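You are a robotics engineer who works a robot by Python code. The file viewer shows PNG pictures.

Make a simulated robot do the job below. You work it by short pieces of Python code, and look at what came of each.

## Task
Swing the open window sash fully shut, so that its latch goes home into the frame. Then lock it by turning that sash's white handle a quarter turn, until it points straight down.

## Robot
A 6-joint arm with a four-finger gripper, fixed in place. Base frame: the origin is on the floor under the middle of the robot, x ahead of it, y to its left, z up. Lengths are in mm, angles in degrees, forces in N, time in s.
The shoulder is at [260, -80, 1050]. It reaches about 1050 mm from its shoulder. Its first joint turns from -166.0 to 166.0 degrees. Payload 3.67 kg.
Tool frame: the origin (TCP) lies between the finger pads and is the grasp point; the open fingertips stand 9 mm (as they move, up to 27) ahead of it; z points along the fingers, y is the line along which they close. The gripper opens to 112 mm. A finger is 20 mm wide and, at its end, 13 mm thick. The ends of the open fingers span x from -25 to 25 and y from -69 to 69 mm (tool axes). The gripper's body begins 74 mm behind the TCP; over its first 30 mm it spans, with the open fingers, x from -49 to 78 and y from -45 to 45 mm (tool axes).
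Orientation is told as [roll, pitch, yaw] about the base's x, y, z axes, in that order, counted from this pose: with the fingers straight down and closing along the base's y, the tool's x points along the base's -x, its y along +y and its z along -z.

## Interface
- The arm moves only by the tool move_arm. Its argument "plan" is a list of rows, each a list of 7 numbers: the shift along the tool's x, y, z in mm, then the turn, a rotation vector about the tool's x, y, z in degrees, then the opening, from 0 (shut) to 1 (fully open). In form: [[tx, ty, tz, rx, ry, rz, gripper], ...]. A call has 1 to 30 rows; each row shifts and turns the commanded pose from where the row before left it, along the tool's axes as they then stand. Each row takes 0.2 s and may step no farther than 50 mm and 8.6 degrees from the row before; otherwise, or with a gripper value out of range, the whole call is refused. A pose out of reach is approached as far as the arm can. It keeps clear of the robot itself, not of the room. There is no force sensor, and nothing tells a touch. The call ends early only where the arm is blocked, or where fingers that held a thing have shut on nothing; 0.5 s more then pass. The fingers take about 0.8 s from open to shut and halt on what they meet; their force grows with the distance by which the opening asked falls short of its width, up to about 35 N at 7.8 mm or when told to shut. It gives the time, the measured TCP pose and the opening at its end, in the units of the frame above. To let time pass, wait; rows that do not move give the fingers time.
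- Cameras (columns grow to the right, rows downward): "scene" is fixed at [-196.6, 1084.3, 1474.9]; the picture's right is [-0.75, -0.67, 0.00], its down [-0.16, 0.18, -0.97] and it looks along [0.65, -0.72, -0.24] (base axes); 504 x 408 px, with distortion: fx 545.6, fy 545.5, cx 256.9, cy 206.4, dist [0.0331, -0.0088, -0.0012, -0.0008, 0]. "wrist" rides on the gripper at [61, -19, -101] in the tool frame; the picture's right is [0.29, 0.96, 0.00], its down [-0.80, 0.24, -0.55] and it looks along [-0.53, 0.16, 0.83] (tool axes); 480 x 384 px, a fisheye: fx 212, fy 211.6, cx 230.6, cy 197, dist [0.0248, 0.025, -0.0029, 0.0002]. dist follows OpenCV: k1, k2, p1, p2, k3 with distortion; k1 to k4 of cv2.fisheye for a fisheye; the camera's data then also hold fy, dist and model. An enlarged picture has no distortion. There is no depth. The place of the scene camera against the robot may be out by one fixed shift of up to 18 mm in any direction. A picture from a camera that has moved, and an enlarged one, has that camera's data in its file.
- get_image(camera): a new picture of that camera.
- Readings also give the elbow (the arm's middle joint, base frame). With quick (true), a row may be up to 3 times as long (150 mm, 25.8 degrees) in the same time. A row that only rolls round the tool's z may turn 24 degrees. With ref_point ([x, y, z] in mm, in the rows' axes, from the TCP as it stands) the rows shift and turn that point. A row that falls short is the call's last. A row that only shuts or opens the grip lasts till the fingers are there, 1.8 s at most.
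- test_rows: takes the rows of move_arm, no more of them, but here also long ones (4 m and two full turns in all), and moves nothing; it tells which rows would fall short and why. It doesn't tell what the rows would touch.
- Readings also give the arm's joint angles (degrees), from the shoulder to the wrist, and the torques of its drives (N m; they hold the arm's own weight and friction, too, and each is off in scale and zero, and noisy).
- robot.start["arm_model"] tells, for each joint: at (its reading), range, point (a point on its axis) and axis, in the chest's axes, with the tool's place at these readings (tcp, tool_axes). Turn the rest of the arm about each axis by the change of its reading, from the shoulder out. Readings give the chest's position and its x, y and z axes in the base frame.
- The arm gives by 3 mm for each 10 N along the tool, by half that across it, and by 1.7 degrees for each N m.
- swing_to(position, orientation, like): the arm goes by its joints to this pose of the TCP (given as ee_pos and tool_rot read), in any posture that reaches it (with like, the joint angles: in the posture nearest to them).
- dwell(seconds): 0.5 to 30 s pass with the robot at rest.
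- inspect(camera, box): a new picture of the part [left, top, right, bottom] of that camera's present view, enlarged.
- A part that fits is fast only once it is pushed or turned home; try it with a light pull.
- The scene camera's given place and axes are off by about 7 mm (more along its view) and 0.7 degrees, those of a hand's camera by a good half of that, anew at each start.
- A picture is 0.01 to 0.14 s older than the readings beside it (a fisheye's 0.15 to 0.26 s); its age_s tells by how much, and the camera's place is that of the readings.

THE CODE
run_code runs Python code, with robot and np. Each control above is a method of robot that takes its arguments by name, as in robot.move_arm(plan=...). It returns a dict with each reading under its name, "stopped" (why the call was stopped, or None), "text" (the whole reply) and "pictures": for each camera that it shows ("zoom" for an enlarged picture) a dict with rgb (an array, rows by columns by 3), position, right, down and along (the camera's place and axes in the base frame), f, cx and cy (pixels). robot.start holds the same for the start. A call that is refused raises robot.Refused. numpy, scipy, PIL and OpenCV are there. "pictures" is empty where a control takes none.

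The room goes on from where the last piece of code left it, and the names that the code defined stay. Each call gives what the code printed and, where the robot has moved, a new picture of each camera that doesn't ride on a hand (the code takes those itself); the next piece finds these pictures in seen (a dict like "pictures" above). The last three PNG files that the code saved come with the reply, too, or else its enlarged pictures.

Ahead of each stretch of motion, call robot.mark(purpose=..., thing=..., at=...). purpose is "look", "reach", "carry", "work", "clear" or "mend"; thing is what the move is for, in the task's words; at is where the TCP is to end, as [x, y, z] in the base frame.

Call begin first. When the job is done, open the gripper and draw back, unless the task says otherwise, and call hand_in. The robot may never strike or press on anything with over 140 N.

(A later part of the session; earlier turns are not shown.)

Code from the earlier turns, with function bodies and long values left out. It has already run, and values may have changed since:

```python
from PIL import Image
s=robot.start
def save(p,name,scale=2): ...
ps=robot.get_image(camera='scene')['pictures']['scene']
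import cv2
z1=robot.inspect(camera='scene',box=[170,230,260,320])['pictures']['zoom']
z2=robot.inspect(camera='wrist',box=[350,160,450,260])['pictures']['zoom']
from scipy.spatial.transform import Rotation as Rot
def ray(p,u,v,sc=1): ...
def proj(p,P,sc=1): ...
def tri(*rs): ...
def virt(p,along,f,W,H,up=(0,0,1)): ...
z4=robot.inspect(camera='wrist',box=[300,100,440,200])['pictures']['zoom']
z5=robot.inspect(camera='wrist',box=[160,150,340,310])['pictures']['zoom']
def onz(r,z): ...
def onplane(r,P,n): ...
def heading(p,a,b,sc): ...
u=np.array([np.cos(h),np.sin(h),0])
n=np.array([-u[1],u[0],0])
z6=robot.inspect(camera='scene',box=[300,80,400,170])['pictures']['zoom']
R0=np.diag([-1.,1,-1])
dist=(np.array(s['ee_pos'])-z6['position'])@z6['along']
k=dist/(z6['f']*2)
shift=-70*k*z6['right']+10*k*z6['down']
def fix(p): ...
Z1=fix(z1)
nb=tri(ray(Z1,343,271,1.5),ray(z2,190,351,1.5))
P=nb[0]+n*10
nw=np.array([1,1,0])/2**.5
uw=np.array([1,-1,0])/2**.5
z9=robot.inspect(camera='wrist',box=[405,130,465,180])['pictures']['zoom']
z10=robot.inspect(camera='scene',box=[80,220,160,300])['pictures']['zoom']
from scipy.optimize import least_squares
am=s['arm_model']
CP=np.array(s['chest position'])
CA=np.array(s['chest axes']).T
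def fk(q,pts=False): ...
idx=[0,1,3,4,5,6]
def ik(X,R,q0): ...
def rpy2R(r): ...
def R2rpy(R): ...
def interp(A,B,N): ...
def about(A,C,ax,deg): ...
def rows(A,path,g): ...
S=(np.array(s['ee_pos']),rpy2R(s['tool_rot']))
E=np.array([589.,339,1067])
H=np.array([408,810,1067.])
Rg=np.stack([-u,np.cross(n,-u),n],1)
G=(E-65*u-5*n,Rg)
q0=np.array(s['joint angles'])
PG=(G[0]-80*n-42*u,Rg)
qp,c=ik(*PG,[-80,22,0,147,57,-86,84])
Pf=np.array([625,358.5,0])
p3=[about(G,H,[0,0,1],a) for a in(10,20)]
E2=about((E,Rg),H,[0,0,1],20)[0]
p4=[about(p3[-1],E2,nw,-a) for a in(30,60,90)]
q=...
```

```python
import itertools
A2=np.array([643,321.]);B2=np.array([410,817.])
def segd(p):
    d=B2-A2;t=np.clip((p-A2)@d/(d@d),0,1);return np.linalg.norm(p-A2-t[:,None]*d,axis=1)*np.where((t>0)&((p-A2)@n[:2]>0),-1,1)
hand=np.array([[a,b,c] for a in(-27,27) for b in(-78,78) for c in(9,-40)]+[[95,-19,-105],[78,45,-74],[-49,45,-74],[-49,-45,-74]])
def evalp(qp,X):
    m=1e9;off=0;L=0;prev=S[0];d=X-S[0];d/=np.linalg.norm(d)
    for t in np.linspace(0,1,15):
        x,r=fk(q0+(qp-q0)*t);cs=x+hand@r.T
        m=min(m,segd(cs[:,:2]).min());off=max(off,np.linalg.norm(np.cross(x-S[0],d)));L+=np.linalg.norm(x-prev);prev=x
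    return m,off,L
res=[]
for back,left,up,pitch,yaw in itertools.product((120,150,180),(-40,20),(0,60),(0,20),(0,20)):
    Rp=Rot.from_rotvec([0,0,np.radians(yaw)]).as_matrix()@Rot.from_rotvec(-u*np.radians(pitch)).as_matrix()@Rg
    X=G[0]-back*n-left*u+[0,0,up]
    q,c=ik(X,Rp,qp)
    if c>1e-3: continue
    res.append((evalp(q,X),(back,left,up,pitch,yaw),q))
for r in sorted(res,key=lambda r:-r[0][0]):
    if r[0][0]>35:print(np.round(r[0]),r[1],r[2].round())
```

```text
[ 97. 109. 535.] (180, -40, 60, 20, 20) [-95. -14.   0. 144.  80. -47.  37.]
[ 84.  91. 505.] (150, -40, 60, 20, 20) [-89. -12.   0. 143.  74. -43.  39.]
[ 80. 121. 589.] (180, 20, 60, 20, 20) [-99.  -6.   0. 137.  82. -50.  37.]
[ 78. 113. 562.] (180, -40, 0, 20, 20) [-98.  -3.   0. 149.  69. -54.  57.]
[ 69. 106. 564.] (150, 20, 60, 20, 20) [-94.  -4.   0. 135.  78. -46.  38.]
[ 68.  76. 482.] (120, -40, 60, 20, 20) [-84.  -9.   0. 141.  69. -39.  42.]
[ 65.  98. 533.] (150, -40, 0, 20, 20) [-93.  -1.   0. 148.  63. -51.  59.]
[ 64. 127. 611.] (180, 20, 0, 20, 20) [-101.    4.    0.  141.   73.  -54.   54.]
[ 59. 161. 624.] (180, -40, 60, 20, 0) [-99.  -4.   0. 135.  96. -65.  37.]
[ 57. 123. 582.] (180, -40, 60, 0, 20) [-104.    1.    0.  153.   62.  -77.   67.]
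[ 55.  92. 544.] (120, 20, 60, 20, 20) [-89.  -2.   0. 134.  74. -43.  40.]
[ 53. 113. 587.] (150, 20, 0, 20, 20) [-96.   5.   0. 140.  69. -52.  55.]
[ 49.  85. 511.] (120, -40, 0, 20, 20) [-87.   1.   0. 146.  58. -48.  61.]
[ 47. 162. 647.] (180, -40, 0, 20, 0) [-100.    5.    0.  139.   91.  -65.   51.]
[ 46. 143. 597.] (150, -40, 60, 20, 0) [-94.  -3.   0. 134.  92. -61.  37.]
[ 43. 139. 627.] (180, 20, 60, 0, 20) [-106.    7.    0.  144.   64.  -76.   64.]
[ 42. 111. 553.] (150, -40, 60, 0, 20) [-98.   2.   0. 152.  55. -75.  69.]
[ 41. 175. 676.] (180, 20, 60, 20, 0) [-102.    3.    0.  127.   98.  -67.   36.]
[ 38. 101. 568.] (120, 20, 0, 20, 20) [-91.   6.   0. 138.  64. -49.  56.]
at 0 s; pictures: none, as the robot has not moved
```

```python
Rp=Rot.from_rotvec([0,0,np.radians(16)]).as_matrix()@Rot.from_rotvec(-u*np.radians(20)).as_matrix()@Rg
X=G[0]-145*n+15*u+[0,0,55]
q,c=ik(X,Rp,qp);print(q,c,evalp(q,X))
assert evalp(q,X)[0]>55
robot.mark(purpose='reach',thing="the sash's white handle",at=[float(v) for v in G[0]])
r=robot.swing_to(position=[float(v) for v in X],orientation=[float(v) for v in R2rpy(Rp)],like=[float(v) for v in q])
print(r['text']);print(X,R2rpy(Rp))
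CMD=(X,Rp)
w1=robot.get_image(camera='wrist')['pictures']['wrist'];save(w1,'w1.png')
print(proj(w1,[E,E-125*u,E+40*n],2))
```

```text
[-92.03  -5.9    0.   138.2   78.69 -48.04  39.48] 1.076522580610466e-22 (np.float64(67.98492120944357), np.float64(103.92681695369784), np.float64(545.2574861446558))
t: 4.1
ee_pos: [431.0, 321.0, 1121.8]
tool_rot: [69.7, 0.1, -49.0]
width: 111.9
joint angles: [-92.2, -6.3, 0.0, 138.2, 79.4, -48.1, 38.9]
joint torques: [-0.17, -9.57, 0.67, -9.78, -1.06, -1.16, 0.13]
elbow: [262.9, -89.2, 1478.7]
chest position: [261.8, -0.4, 1049.3]
chest axes: [[1.0, 0.0, -0.001], [0.0, 1.0, -0.0002], [0.001, 0.0002, 1.0]]
[ 431.97  320.54 1122.  ] [ 70.     0.   -48.86]
[[414.68 377.83]
 [483.85 200.75]
 [432.64 369.2 ]]
at 4 s; pictures: scene, w1.png
```

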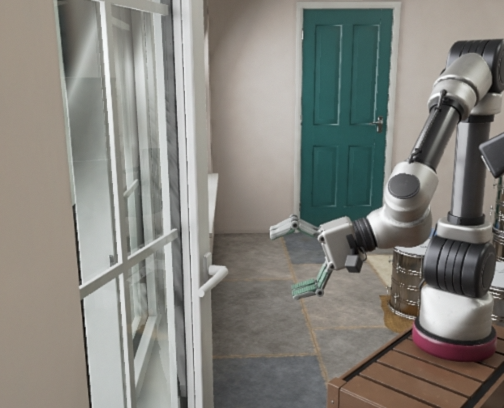

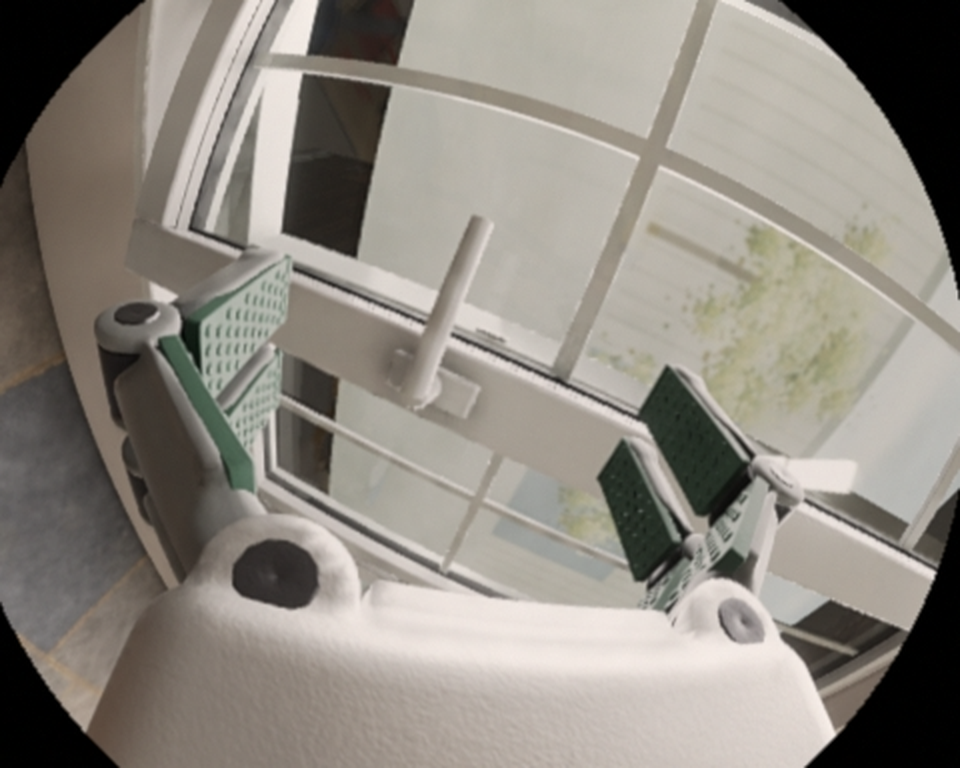

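```python
y1=robot.inspect(camera='wrist',box=[165,95,285,215])['pictures']['zoom'];save(y1,'y1.png',2)
print({k:v for k,v in y1.items() if k!='rgb'})
y2=robot.inspect(camera='wrist',box=[50,20,170,150])['pictures']['zoom'];save(y2,'y2.png',2)
print({k:v for k,v in y2.items() if k!='rgb'})
save(z2,'z2b.png',2)
```

```text
{'position': array([ 314.4,  300. , 1139.4]), 'right': array([0.06, 0.43, 0.9 ]), 'down': array([ 0.19, -0.89,  0.41]), 'along': array([ 0.98,  0.15, -0.14]), 'f': 767.0, 'cx': 263.5, 'cy': 411.5, 'age_s': 0.187}
{'position': array([ 314.4,  300. , 1139.4]), 'right': array([0.06, 0.43, 0.9 ]), 'down': array([ 0.19, -0.89,  0.41]), 'along': array([ 0.98,  0.15, -0.14]), 'f': 250.9, 'cx': 537.9, 'cy': 537.9, 'age_s': 0.187}
at 4 s; pictures: y1.png, y2.png, z2b.png
```

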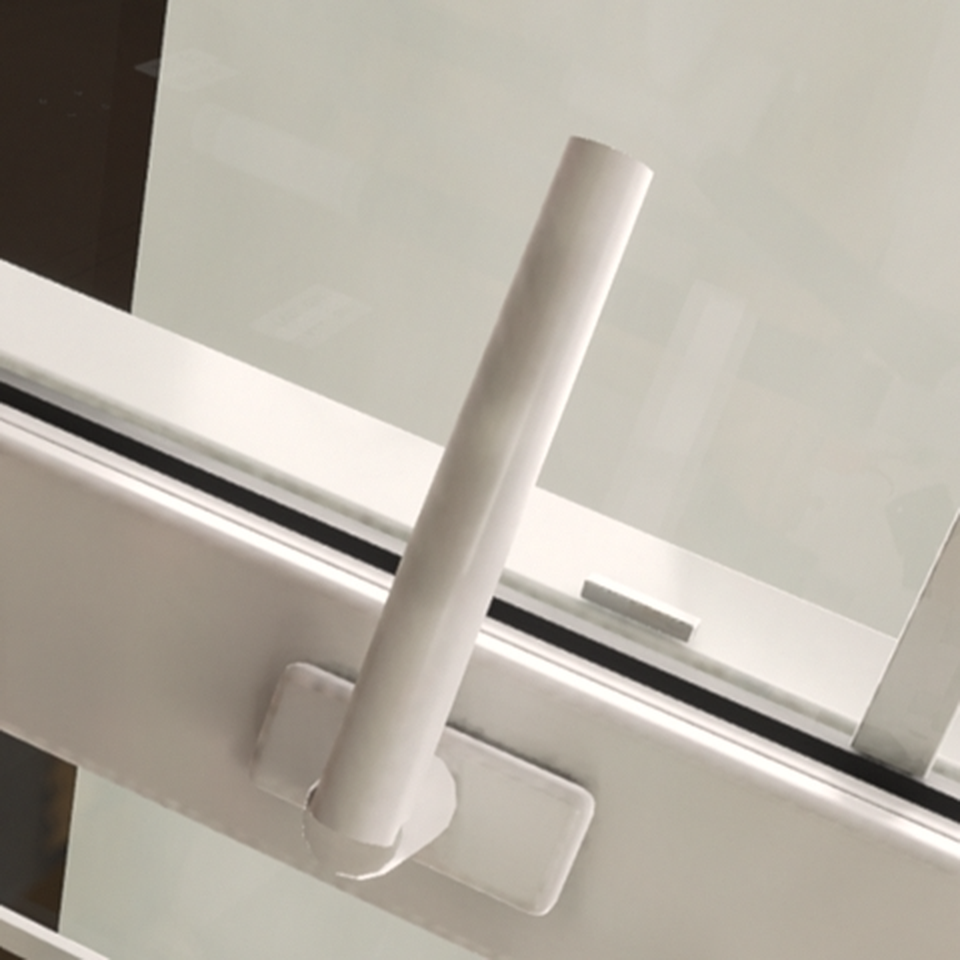

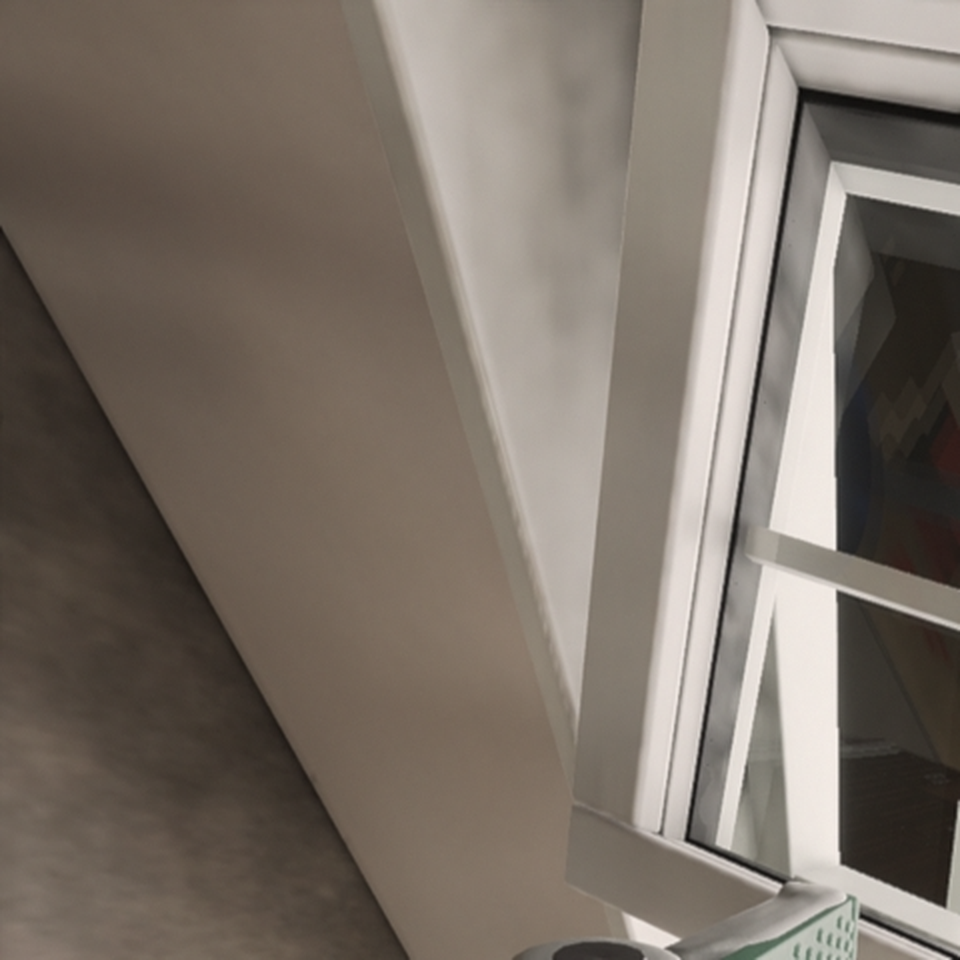

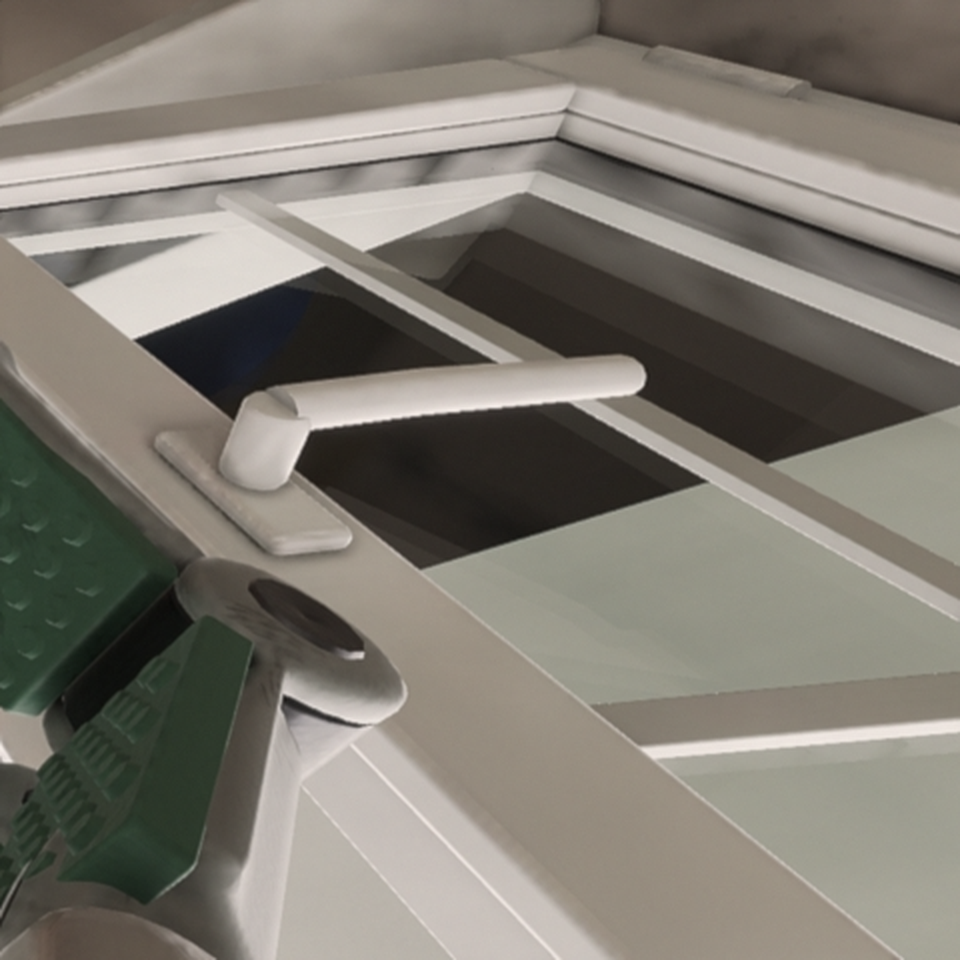

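```python
T0=(np.array(s['ee_pos']),rpy2R(s['tool_rot']));T1=(np.array(r['ee_pos']),rpy2R(r['tool_rot']))
obs={
'tip':[(y1,T1,612,157,2),(z2,T0,634,375,2),(z1,None,281,428,1.5)],
'necktop':[(y1,T1,353,828,2),(z2,T0,275,408,2),(z1,None,443,277,1.5)],
'roseTL':[(y1,T1,592,795,2),(z2,T0,348,532,2),(z1,None,312,178,1.5)],
'roseTR':[(y1,T1,545,912,2),(z2,T0,273,543,2),(z1,None,349,155,1.5)],
'roseBR':[(y1,T1,253,780,2),(z2,T0,157,434,2)],
'free_bot':[(y2,T1,567,882,2),(z4,T0,72,577,2)],
'stile':[(y2,T1,574,802,2),(z4,T0,145,565,2)],
'gasket':[(y2,T1,802,92,2),(z2,T0,557,138,2)],
'spacer':[(y2,T1,833,163,2),(z2,T0,535,171,2)],
'bar_bot':[(y2,T1,748,558,2),(z2,T0,220,197,2)],
'keeper':[(y1,T1,695,628,2),(z10,None,408,360,2)],
}
# points fixed to the tool
tobs=[([25,56,9],z5,T0,872,215,2),([5,56,9],z5,T0,789,337,2),([-5,56,9],z5,T0,751,393,2),([-25,56,9],z5,T0,686,492,2),
([25,-56,9],y2,T1,853,897,2),
([-25,-56,9],z6,T0,490,667,2),([25,-56,9],z6,T0,648,685,2)]
def adj(p,T,c):
    q=dict(p)
    if T is None or np.linalg.norm(np.array(p['position'])-ps['position'])<1:
        Q=Rot.from_rotvec(np.radians(c[9:12])).as_matrix();q['position']=np.array(p['position'])+c[6:9]
    else:
        Q=Rot.from_rotvec(T[1]@np.radians(c[3:6])).as_matrix();q['position']=np.array(p['position'])+T[1]@c[:3]
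    for k in('right','down','along'):q[k]=Q@np.array(p[k])
    return q
def bundle():
    names=list(obs);X0=np.array([tri(*[ray(p,a,b,sc) for p,T,a,b,sc in obs[k]])[0] for k in names])
    def f(v):
        c=v[:12];X=v[12:].reshape(-1,3);o=[c[:3]/3,c[3:6]/.35,c[6:9]/12,c[9:12]/.6]
        for k,x in zip(names,X):
            for p,T,a,b,sc in obs[k]:o.append((proj(adj(p,T,c),x,sc)[0]-[a,b])/4)
        for x,p,T,a,b,sc in tobs:o.append((proj(adj(p,T,c),T[0]+T[1]@np.array(x),sc)[0]-[a,b])/8)
        return np.concatenate(o)
    o=least_squares(f,np.r_[np.zeros(12),X0.ravel()]);print('cost',o.cost,'cal',o.x[:12],'max',np.abs(o.fun).max())
    return o.x[:12],dict(zip(names,o.x[12:].reshape(-1,3)))
cal,PT=bundle()
for k,x in PT.items():print(k,x,'u',round(x@u,1),'n',round(x@n,1),'| uw',round(x@uw,1),'nw',round(x@nw,1))
print(heading(adj(z4,T0,cal),(215,622),(678,561),2),heading(adj(y2,T1,cal),(688,838),(802,92),2),heading(adj(y2,T1,cal),(574,802),(642,2),2))
print('wall',heading(adj(z5,T0,cal),(0,289),(566,2),2),heading(adj(y2,T1,cal),(0,226),(411,958),2),heading(adj(z5,T0,cal),(277,526),(769,335),2))
for nm,px in dict(hinge_bot=(224,436),hinge_a=(290,458),hinge_b=(472,503)).items():
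    for off in(0,-8):
        x=onplane(ray(adj(z9,T0,cal),*px,2),PT['stile']+off*n,n);print(nm,x,x@u,x@n,x@nw)
```

```text
cost 9.951263904617218 cal [ 1.02 -3.39  4.86 -0.12  0.14  0.28  9.81 -4.48  0.4   0.37 -0.24  0.47] max 1.6203567490266064
tip [ 539.25  443.07 1068.53] u -172.0 n 676.4 | uw 68.0 nw 694.6
necktop [ 589.41  331.1  1067.29] u -49.3 n 674.2 | uw 182.7 nw 650.9
roseTL [ 616.34  359.58 1100.83] u -63.7 n 710.7 | uw 181.6 nw 690.1
roseTR [ 626.86  335.39 1100.98] u -37.3 n 710.0 | uw 206.1 nw 680.4
roseBR [ 626.25  335.22 1034.03] u -37.4 n 709.3 | uw 205.8 nw 679.9
free_bot [645.66 328.89 660.35] u -23.4 n 724.2 | uw 224.0 nw 689.1
stile [614.97 381.95 669.05] u -84.5 n 719.0 | uw 164.8 nw 704.9
gasket [477.3  781.07 723.01] u -504.3 n 763.9 | uw -214.8 nw 889.8
spacer [500.31 788.8  723.49] u -501.5 n 788.0 | uw -204.0 nw 911.5
bar_bot [574.59 581.92 731.66] u -282.7 n 767.4 | uw -5.2 nw 817.8
keeper [ 807.67  462.45 1086.93] u -75.5 n 927.6 | uw 244.1 nw 898.1
-65.2336774467157 -65.53703538885163 -65.22100459339758
wall -45.31940114160081 -45.31683385222492 -45.42035184654184
hinge_bot [411.27 816.02 663.37] -564.009941862662 718.9748194617285 867.8252025007268
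hinge_bot [413.03 793.45 681.76] -542.828331543833 710.9748194617287 853.1048850379821
hinge_a [414.02 810.16 705.21] -557.5366632491075 718.9748194617285 865.6259984233486
hinge_a [415.7  787.74 722.51] -536.522686501 710.9748194617285 850.9626320752158
hinge_b [413.05 812.22 785.89] -559.8141744660877 718.9748194617285 866.3997503740478
hinge_b [414.76 789.75 801.11] -538.7412187429579 710.9748194617285 851.7163467603975
at 4 s; pictures: none, as the robot has not moved
```

```python
u0,n0=u.copy(),n.copy()
E=-50.3*u0+674.2*n0+[0,0,1067.5];H=-560*u0+713*n0+[0,0,1067.5]
h=np.radians(-65.3);u=np.array([np.cos(h),np.sin(h),0]);n=np.array([-u[1],u[0],0])
Rg=np.stack([-u,np.cross(n,-u),n],1)
G=(E-65*u-5*n,Rg);print(E,H,G[0])
rv=Rot.from_matrix(CMD[1].T@Rg).as_rotvec()
path=[];gs=[]
N=10
for k in range(1,N+1):
    t=k/N;t=0.25*t+0.75*(3*t*t-2*t**3)
    p=(1-t)**2*CMD[0]+2*t*(1-t)*(G[0]-85*n)+t*t*G[0]
    a=min(1,t/.8)
    path.append((p,CMD[1]@Rot.from_rotvec(rv*a).as_matrix()));gs.append(1-.5*a)
pl=rows(CMD,path,gs)
tr=robot.test_rows(plan=pl)['text'];print(tr)
assert 'would fall short: row' not in tr
def go(path,g,**kw):
    global CMD,r
    r=robot.move_arm(plan=rows(CMD,path,g),**kw);CMD=path[-1]
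    print(r['text'],'\nstopped',r['stopped'])
    print('meas-cmd (tool axes)',CMD[1].T@(np.array(r['ee_pos'])-CMD[0]),np.degrees(Rot.from_matrix(CMD[1].T@rpy2R(r['tool_rot'])).as_rotvec()))
    return r
def TT(r):return (np.array(r['ee_pos']),rpy2R(r['tool_rot']))
robot.mark(purpose='reach',thing="the sash's white handle",at=[float(v) for v in G[0]])
go(path,gs);T2=TT(r)
w2=robot.get_image(camera='wrist')['pictures']['wrist'];save(w2,'w2.png')
x1=robot.inspect(camera='scene',box=[180,220,300,320])['pictures']['zoom'];save(x1,'x1.png',2)
x2=robot.inspect(camera='wrist',box=[140,60,340,260])['pictures']['zoom'];save(x2,'x2.png',2)
print(proj(adj(x2,T2,cal),[PT[k] for k in('tip','necktop','roseTL','roseTR','roseBR')],2))
```

```text
[ 588.97  331.95 1067.5 ] [ 407.56  809.85 1067.5 ] [ 557.27  388.91 1067.5 ]
every row is in reach
t: 7.2
ee_pos: [556.7, 390.0, 1067.9]
tool_rot: [90.1, -0.2, -65.2]
width: 55.8
joint angles: [-82.7, 26.3, 0.0, 126.7, 60.8, -76.1, 66.4]
joint torques: [-0.67, -21.6, 1.0, -5.82, -0.89, -1.81, 0.16]
elbow: [286.6, 142.5, 1414.3]
joints allow a turn about the tool's z of: [100.0, -230.0]
chest position: [261.5, 1.9, 1048.8]
chest axes: [[1.0, 0.0, -0.0012], [0.0, 1.0, -0.0009], [0.0012, 0.0009, 1.0]] 
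stopped None
meas-cmd (tool axes) [ 1.22  0.4  -0.06] [-0.1  0.1 -0.2]
[[603.87 268.4 ]
 [343.3  947.38]
 [516.02 801.26]
 [479.47 881.24]
 [202.26 825.48]]
at 7 s; pictures: scene, w2.png, x1.png, x2.png
```

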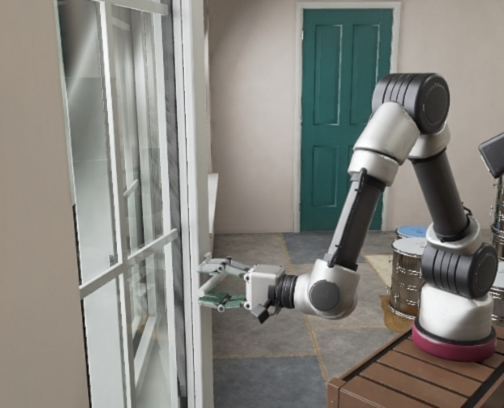

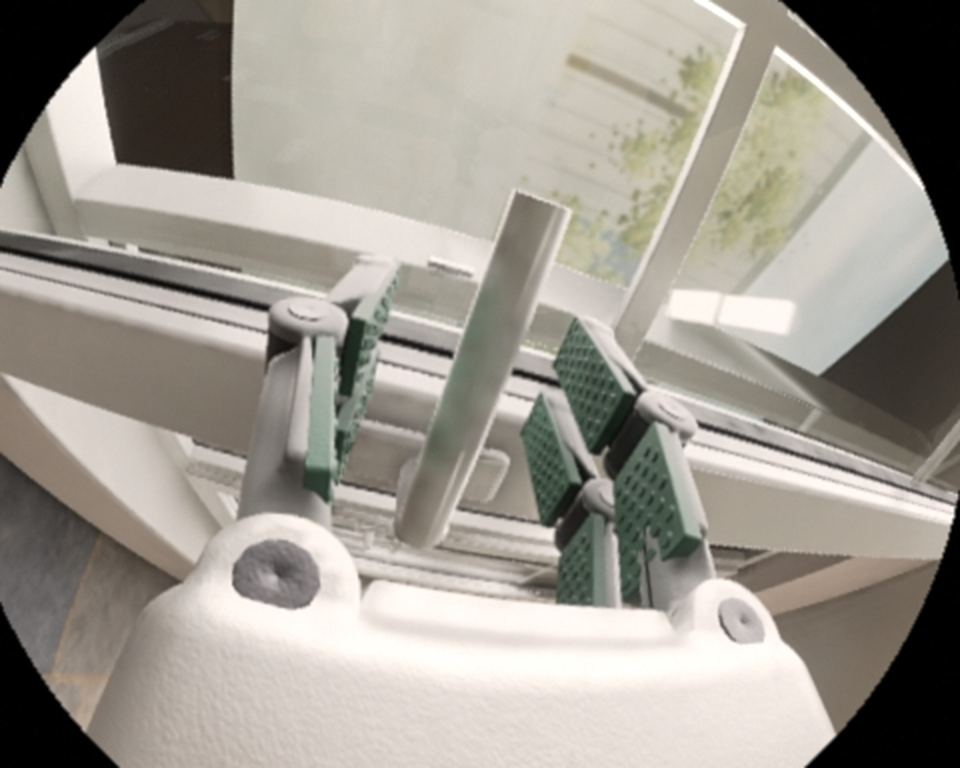

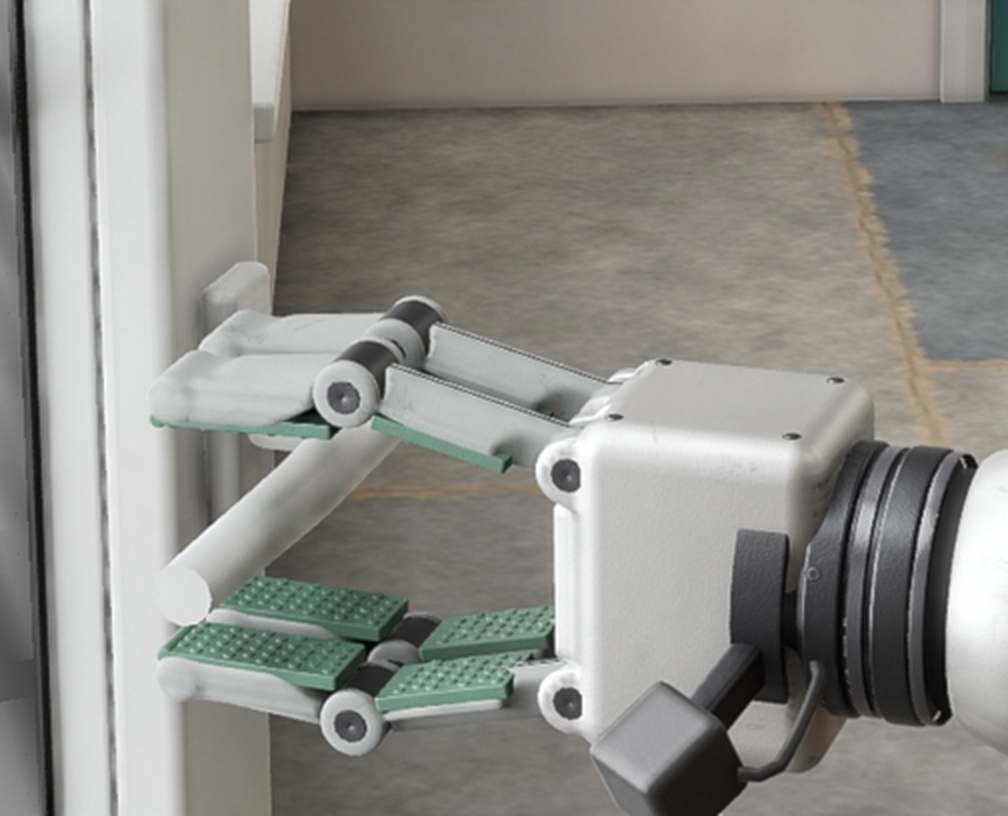

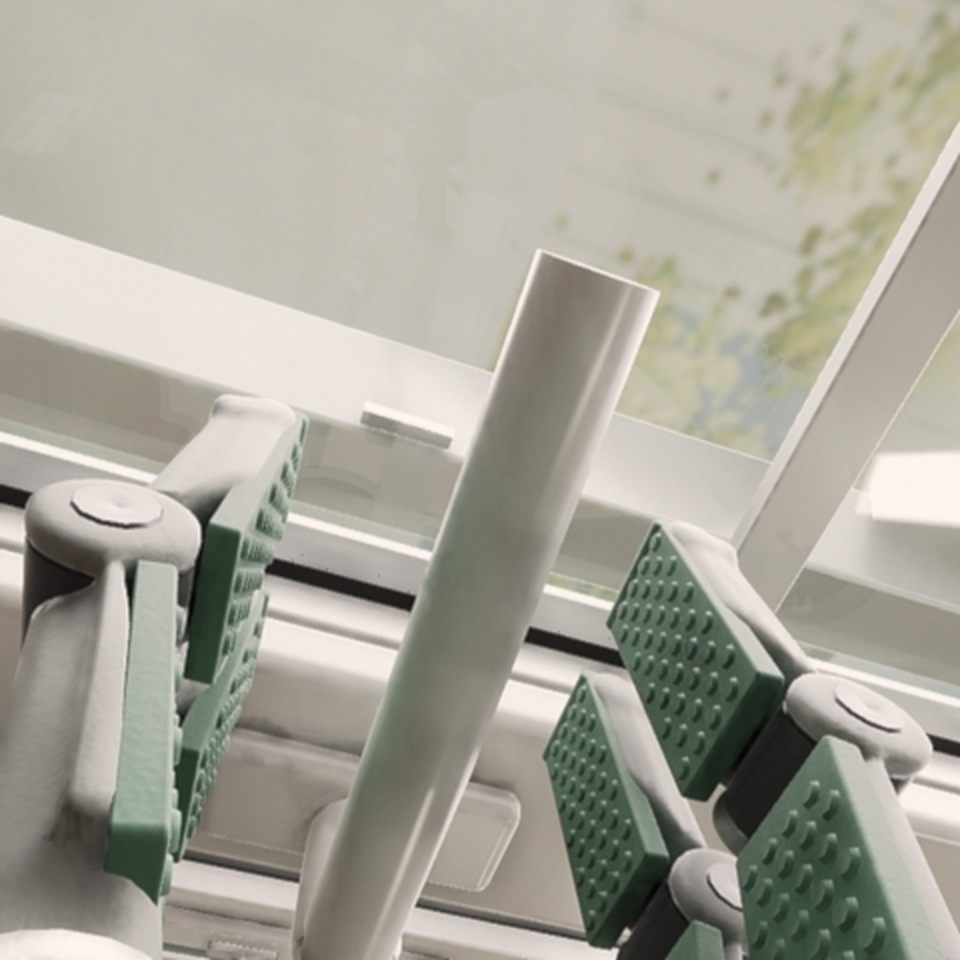

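```python
go([CMD],0.0)
T3=TT(r)
Z=np.array([0,0,1.])
def sash(a):return about(G,H,Z,a)
angs=[.7,2.2,4.4,7,9.6,12.2,14.4,16.2,17.4,18]
robot.mark(purpose='work',thing='the open window sash',at=[float(v) for v in sash(20)[0]])
if 12<r['width']<26:
    go([sash(a) for a in angs],0.0);T4=TT(r)
w3=robot.get_image(camera='wrist')['pictures']['wrist'];save(w3,'w3.png')
x3=robot.inspect(camera='scene',box=[90,190,210,310])['pictures']['zoom'];save(x3,'x3.png',2)
```

```text
t: 8.2
ee_pos: [557.2, 389.6, 1068.1]
tool_rot: [90.0, -0.1, -65.2]
width: 15.9
joint angles: [-82.6, 26.1, 0.0, 126.7, 60.8, -75.9, 66.4]
joint torques: [-0.32, -19.72, 1.56, -5.43, -0.53, -1.34, 0.12]
elbow: [290.3, 141.5, 1413.8]
joints allow a turn about the tool's z of: [100.0, -230.0]
chest position: [261.5, 1.9, 1048.9]
chest axes: [[1.0, 0.0, -0.0011], [0.0, 1.0, -0.0009], [0.0011, 0.0009, 1.0]] 
stopped None
meas-cmd (tool axes) [0.65 0.6  0.23] [-0.   0.1 -0.1]
t: 10.6
ee_pos: [681.3, 454.6, 1067.5]
tool_rot: [89.9, -0.1, -46.9]
width: 15.9
joint angles: [-64.6, 30.8, 0.0, 120.5, 24.2, -63.5, 78.6]
joint torques: [0.01, -22.68, 1.11, -6.45, -0.81, -1.08, 0.3]
elbow: [368.7, 148.4, 1394.5]
joints allow a turn about the tool's z of: [90.0, -250.0]
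chest position: [261.6, 1.8, 1048.8]
chest axes: [[1.0, 0.0, -0.0012], [0.0, 1.0, -0.0008], [0.0012, 0.0008, 1.0]] 
stopped None
meas-cmd (tool axes) [-1.73  0.    0.15] [ 0.1  0.4 -0.1]
at 11 s; pictures: scene, w3.png, x3.png
```

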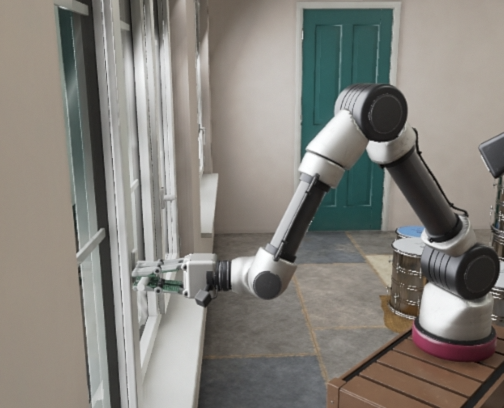

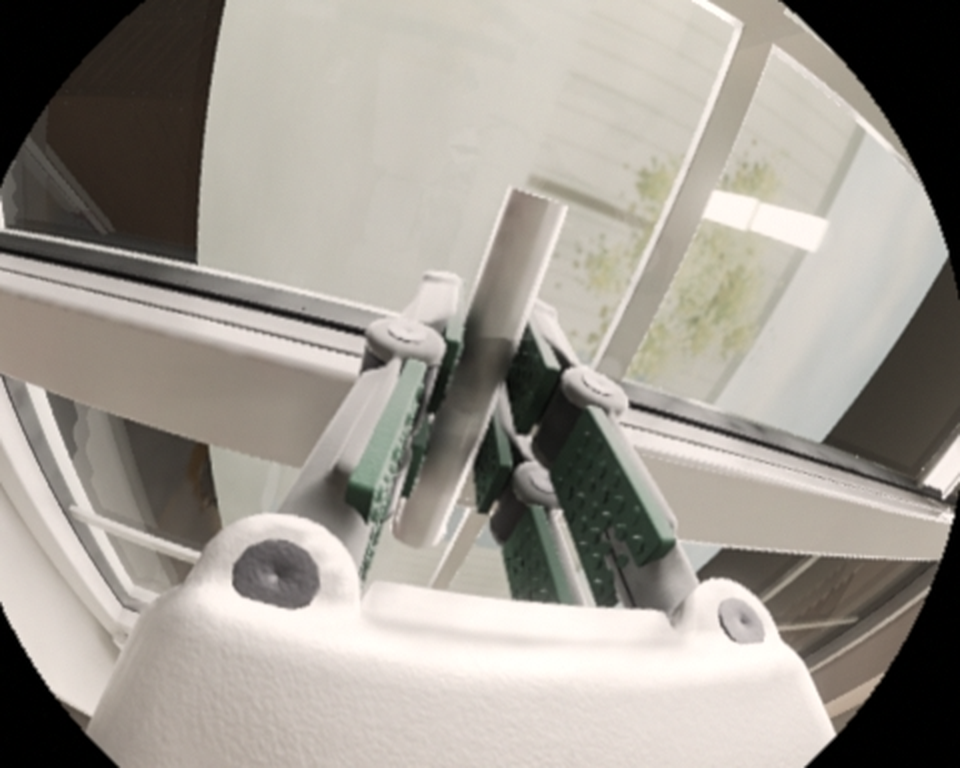

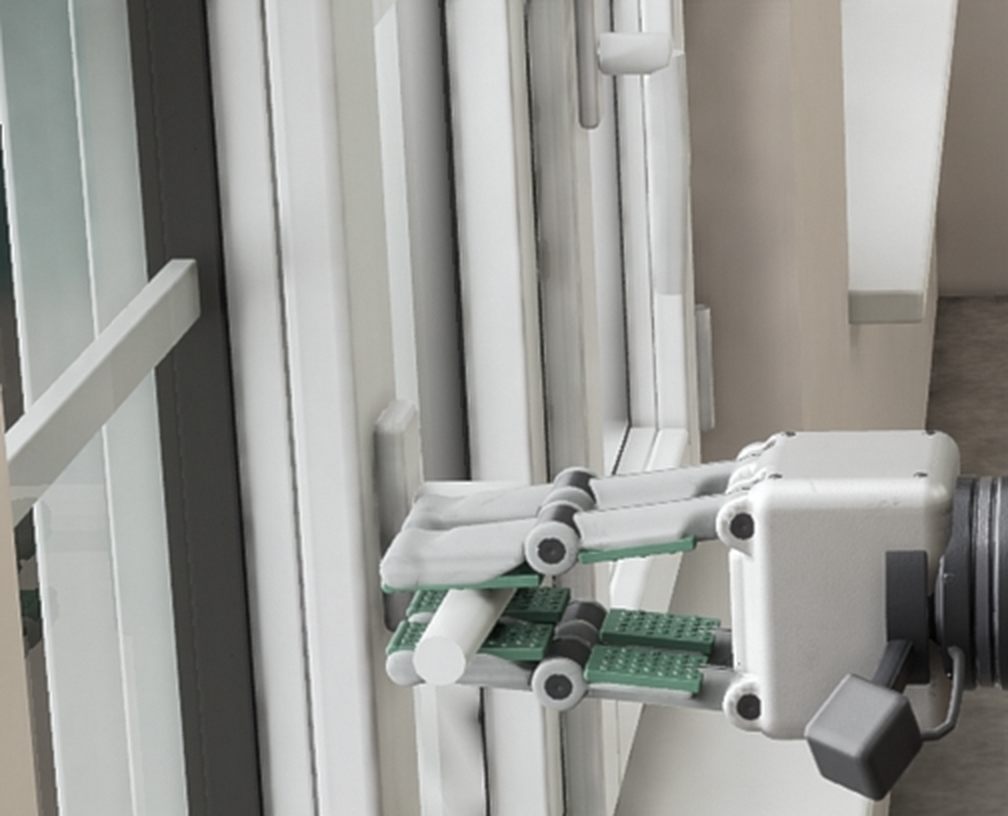

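```python
tq4=np.array(r['joint torques'])
robot.mark(purpose='work',thing='the open window sash',at=[float(v) for v in sash(20)[0]])
go([sash(a) for a in(18.6,19.3,20,20.6)],0.0);T5=TT(r)
def force(r,tq0):
    x,R,Pj,AX=fk(np.array(r['joint angles']),True)
    J=np.array([np.cross(AX[i],(x-Pj[i])/1000) for i in idx])
    return R.T@np.linalg.lstsq(J,(np.array(r['joint torques'])-tq0)[idx],rcond=None)[0]
print('force',force(r,tq4))
w4=robot.get_image(camera='wrist')['pictures']['wrist'];save(w4,'w4.png')
x4=robot.inspect(camera='scene',box=[90,190,210,310])['pictures']['zoom'];save(x4,'x4.png',2)
```

```text
t: 11.6
ee_pos: [692.9, 464.6, 1067.9]
tool_rot: [89.9, 0.1, -44.9]
width: 15.9
joint angles: [-63.0, 31.8, 0.0, 118.8, 20.3, -62.2, 80.2]
joint torques: [-0.12, -22.89, 1.32, -10.07, -1.06, -0.9, 0.01]
elbow: [379.3, 147.7, 1390.5]
joints allow a turn about the tool's z of: [90.0, -250.0]
chest position: [260.4, 0.8, 1049.5]
chest axes: [[1.0, 0.0, -0.0009], [0.0, 1.0, -0.0002], [0.0009, 0.0002, 1.0]] 
stopped None
meas-cmd (tool axes) [-0.68  0.4  -4.81] [ 0.1 -0.2  0.1]
force [ 1.14  0.52 10.24]
at 12 s; pictures: scene, w4.png, x4.png
```

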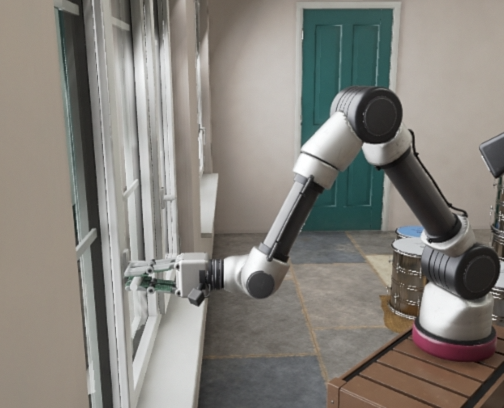

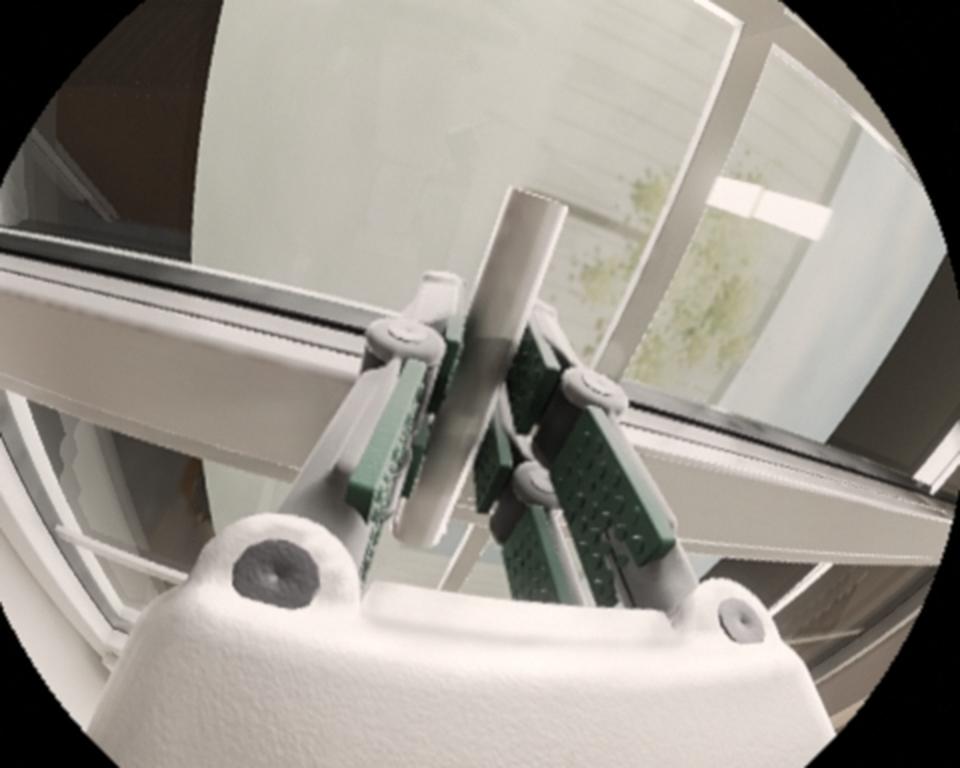

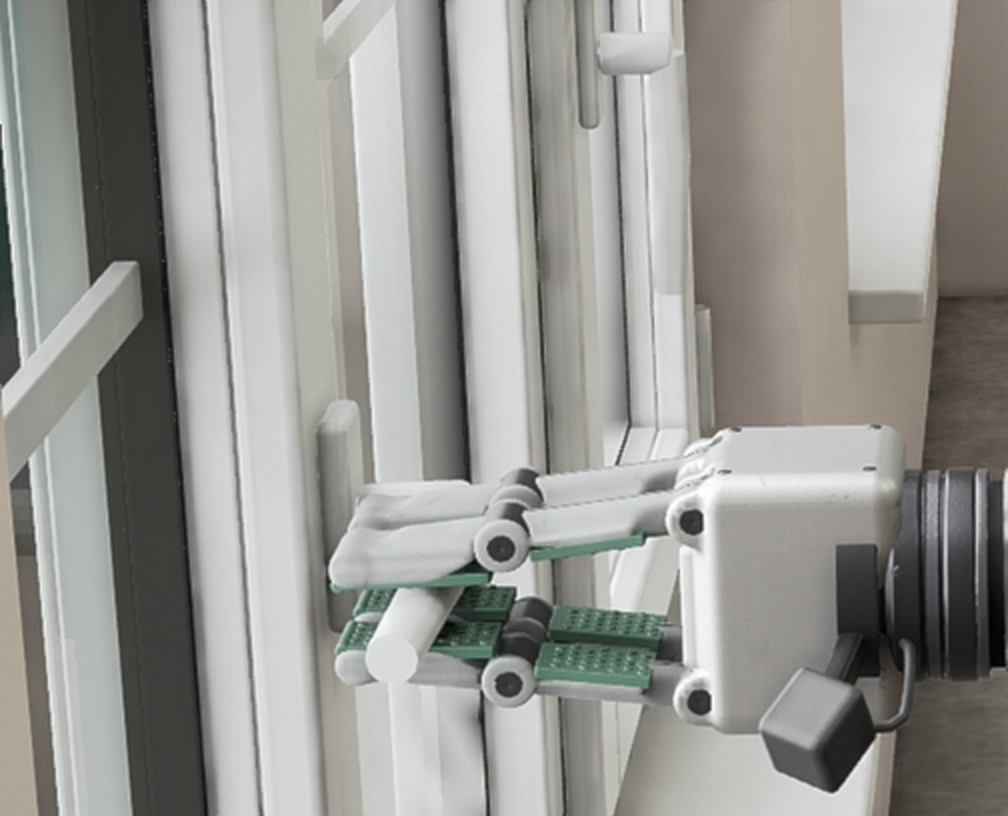

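```python
B=sash(20.6);Rc=sash(20.3)[1];nz=sash(20)[1][:,2]
go([(B[0]+3*nz,Rc),(B[0]+6*nz,Rc)],0.0);T6=TT(r)
print('force',force(r,tq4),'advance',(T6[0]-T5[0])@nz)
w5=robot.get_image(camera='wrist')['pictures']['wrist'];save(w5,'w5.png')
x5=robot.inspect(camera='scene',box=[90,190,210,310])['pictures']['zoom'];save(x5,'x5.png',2)
```

```text
t: 12.1
ee_pos: [692.9, 464.6, 1067.9]
tool_rot: [90.0, 0.0, -44.8]
width: 15.9
joint angles: [-62.9, 31.9, 0.0, 118.7, 20.1, -62.0, 80.3]
joint torques: [3.52, -21.63, 1.2, -14.51, -1.94, -0.82, 0.18]
elbow: [376.0, 150.9, 1391.4]
joints allow a turn about the tool's z of: [90.0, -250.0]
chest position: [260.7, -0.8, 1049.4]
chest axes: [[1.0, 0.0, -0.0005], [0.0, 1.0, 0.0004], [0.0005, -0.0004, 1.0]] 
stopped None
meas-cmd (tool axes) [ -0.68   0.4  -10.81] [0.  0.2 0. ]
force [-1.98 -0.82 28.16] advance 0.0
at 12 s; pictures: scene, w5.png, x5.png
```

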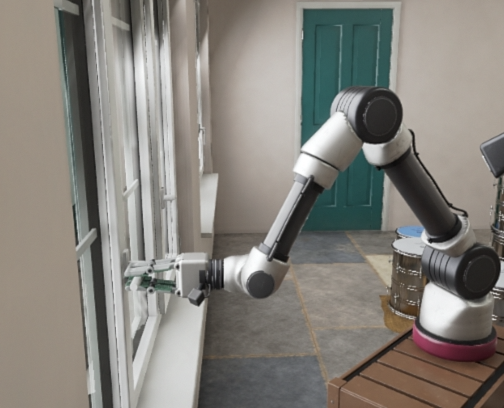

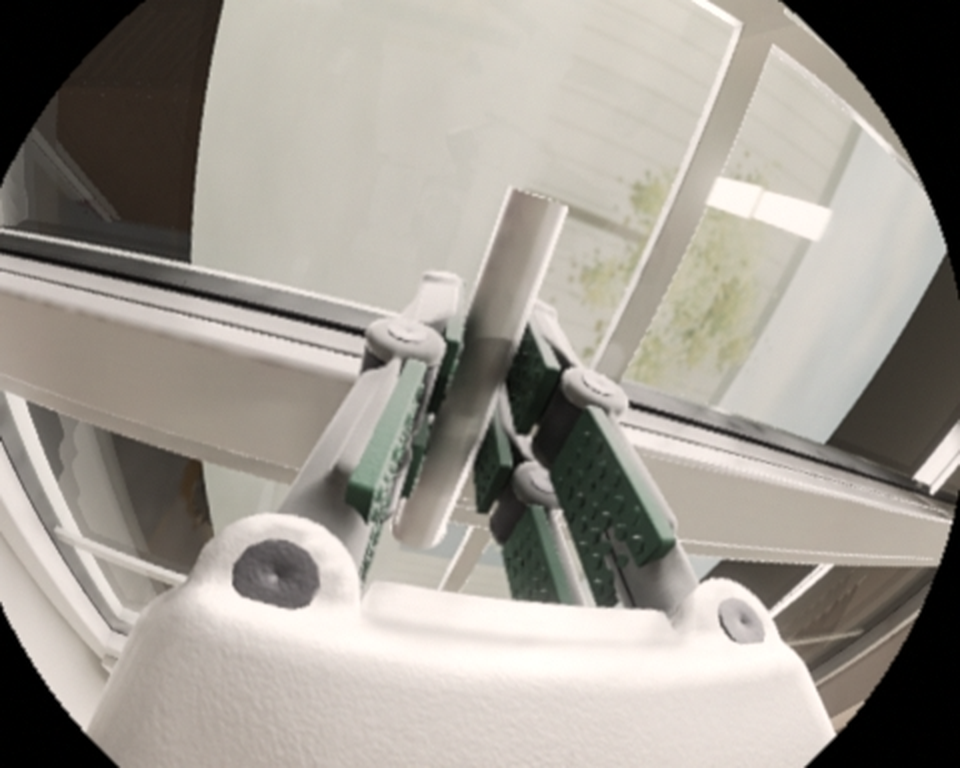

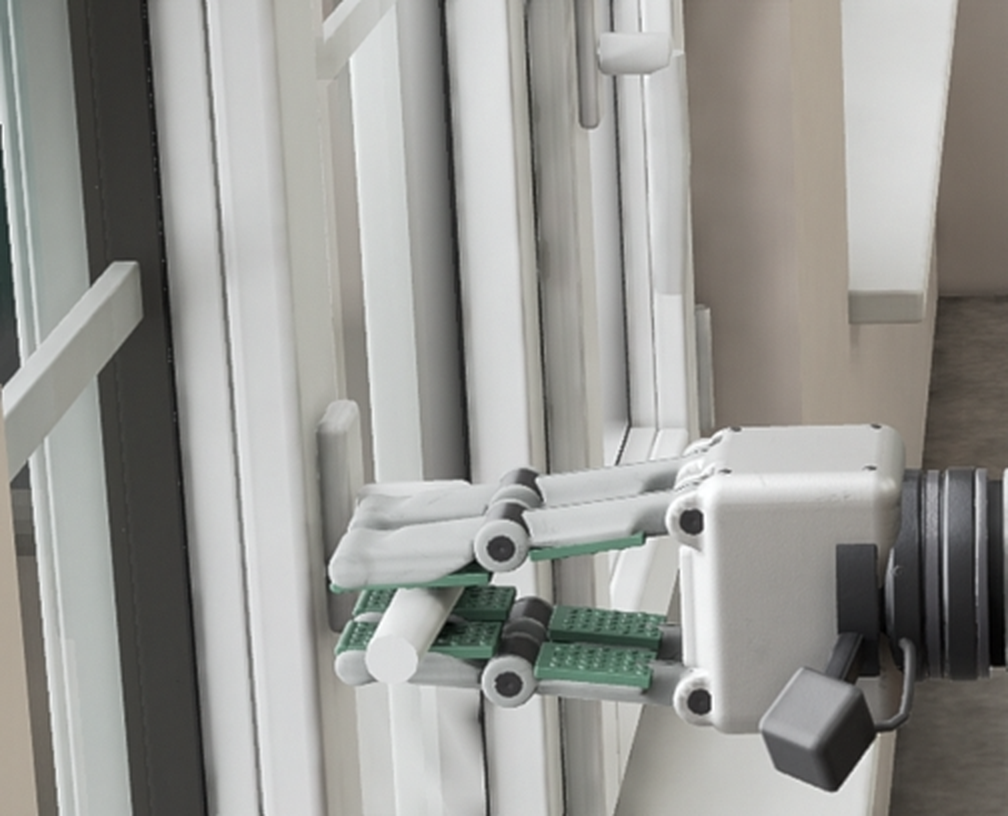

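```python
C0=B[0]-4.81*nz
go([(C0+4*nz,Rc),(C0,Rc),(C0-2.5*nz,Rc)],0.0);T7=TT(r)
print('force',force(r,tq4),'advance',(T7[0]-T5[0])@nz)
w6=robot.get_image(camera='wrist')['pictures']['wrist'];save(w6,'w6.png')
x6=robot.inspect(camera='scene',box=[90,190,210,310])['pictures']['zoom'];save(x6,'x6.png',2)
def sh(a,b,box):
    l,t,rr,bt=box
    A=cv2.cvtColor(np.asarray(a['rgb']).astype('uint8'),cv2.COLOR_RGB2GRAY)[t:bt,l:rr].astype('float32')
    Bm=cv2.cvtColor(np.asarray(b['rgb']).astype('uint8'),cv2.COLOR_RGB2GRAY)[t:bt,l:rr].astype('float32')
    return cv2.findTransformECC(A,Bm,np.eye(2,3,dtype='float32'),cv2.MOTION_TRANSLATION)[1][:,2]
print('sash shift px (1.6 px/mm)',sh(x5,x6,(15,100,140,230)),sh(x4,x5,(15,100,140,230)))
```

```text
t: 13.2
ee_pos: [690.4, 463.4, 1068.5]
tool_rot: [89.9, -0.1, -45.2]
width: 15.9
joint angles: [-63.2, 31.5, 0.0, 119.3, 20.7, -62.4, 80.0]
joint torques: [-2.08, -23.41, 1.28, -6.63, -1.1, -0.92, 0.09]
elbow: [374.2, 147.6, 1393.9]
joints allow a turn about the tool's z of: [90.0, -250.0]
chest position: [261.9, 1.4, 1049.3]
chest axes: [[1.0, 0.0, -0.0014], [0.0, 1.0, -0.0007], [0.0014, 0.0007, 1.0]] 
stopped None
meas-cmd (tool axes) [ 0.17  1.   -0.11] [ 0.1 -0.2 -0.1]
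force [ 2.77  0.94 -1.82] advance -2.6210723280551176
sash shift px (1.6 px/mm) [ 4.61 -0.4 ] [0.   0.01]
at 13 s; pictures: scene, w6.png, x6.png
```

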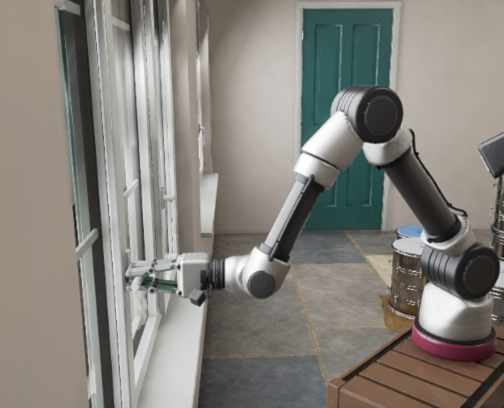

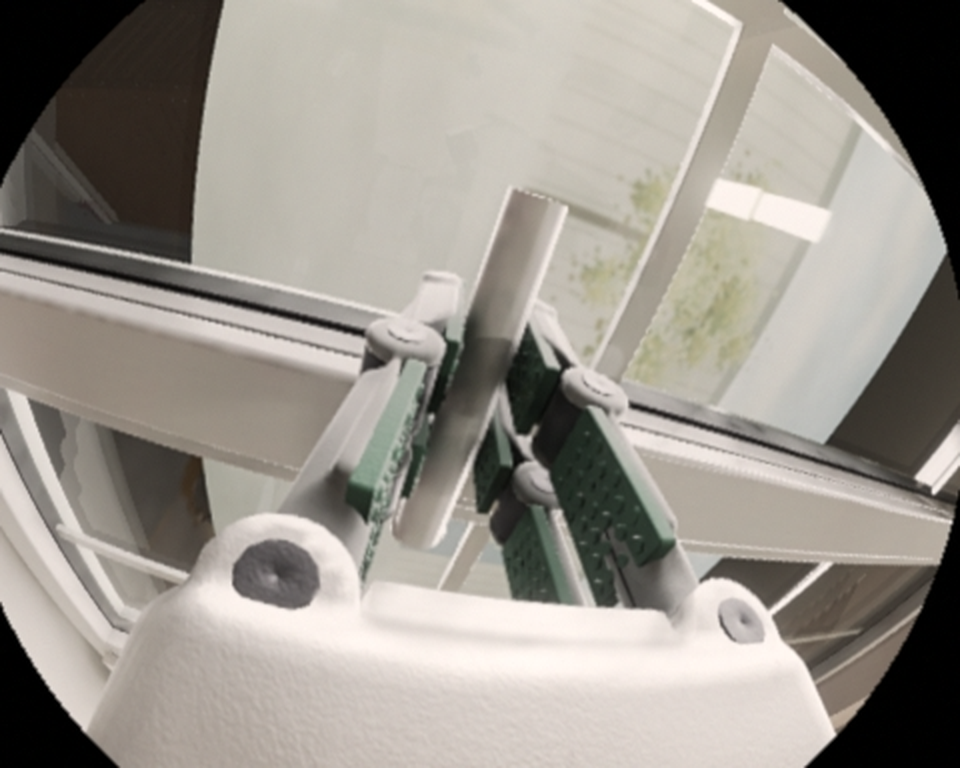

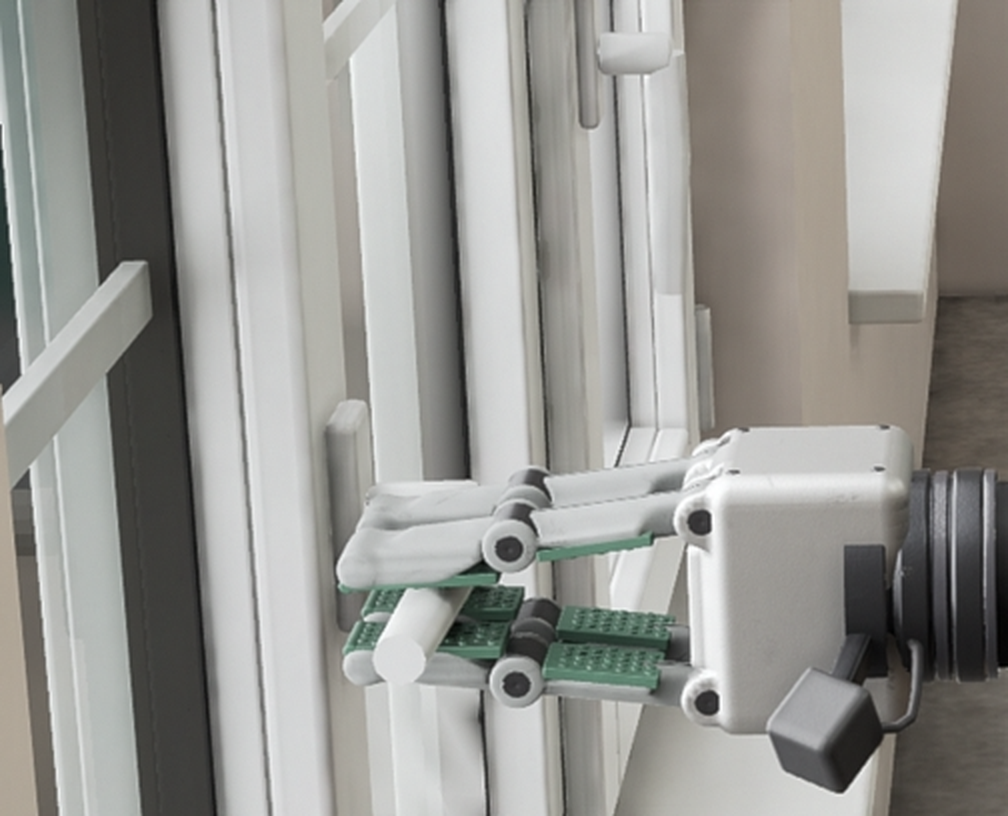

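```python
a1=robot.inspect(camera='wrist',box=[80,180,160,260])['pictures']['zoom'];save(a1,'a1.png',2)
print({k:v for k,v in a1.items() if k!='rgb'})
a2=robot.inspect(camera='wrist',box=[30,290,90,350])['pictures']['zoom'];save(a2,'a2.png',2)
print({k:v for k,v in a2.items() if k!='rgb'})
im=np.hstack([np.asarray(p['rgb'])[60:230,130:220] for p in(x3,x5,x6)]).astype(float)
im=np.clip((im-120)*2.5,0,255).astype('uint8');Image.fromarray(im).resize((270*4,170*4),Image.BICUBIC).save('cmp.png')
```

```text
{'position': array([ 574.9,  434.6, 1048.7]), 'right': array([-0.2 ,  0.2 ,  0.96]), 'down': array([ 0.17, -0.96,  0.24]), 'along': array([0.96, 0.21, 0.16]), 'f': 922.4, 'cx': 798.5, 'cy': 116.2, 'age_s': 0.196}
{'position': array([ 574.9,  434.6, 1048.7]), 'right': array([-0.2 ,  0.2 ,  0.96]), 'down': array([ 0.17, -0.96,  0.24]), 'along': array([0.96, 0.21, 0.16]), 'f': 590.0, 'cx': 963.9, 'cy': -289.0, 'age_s': 0.196}
at 13 s; pictures: a1.png, a2.png, cmp.png
```

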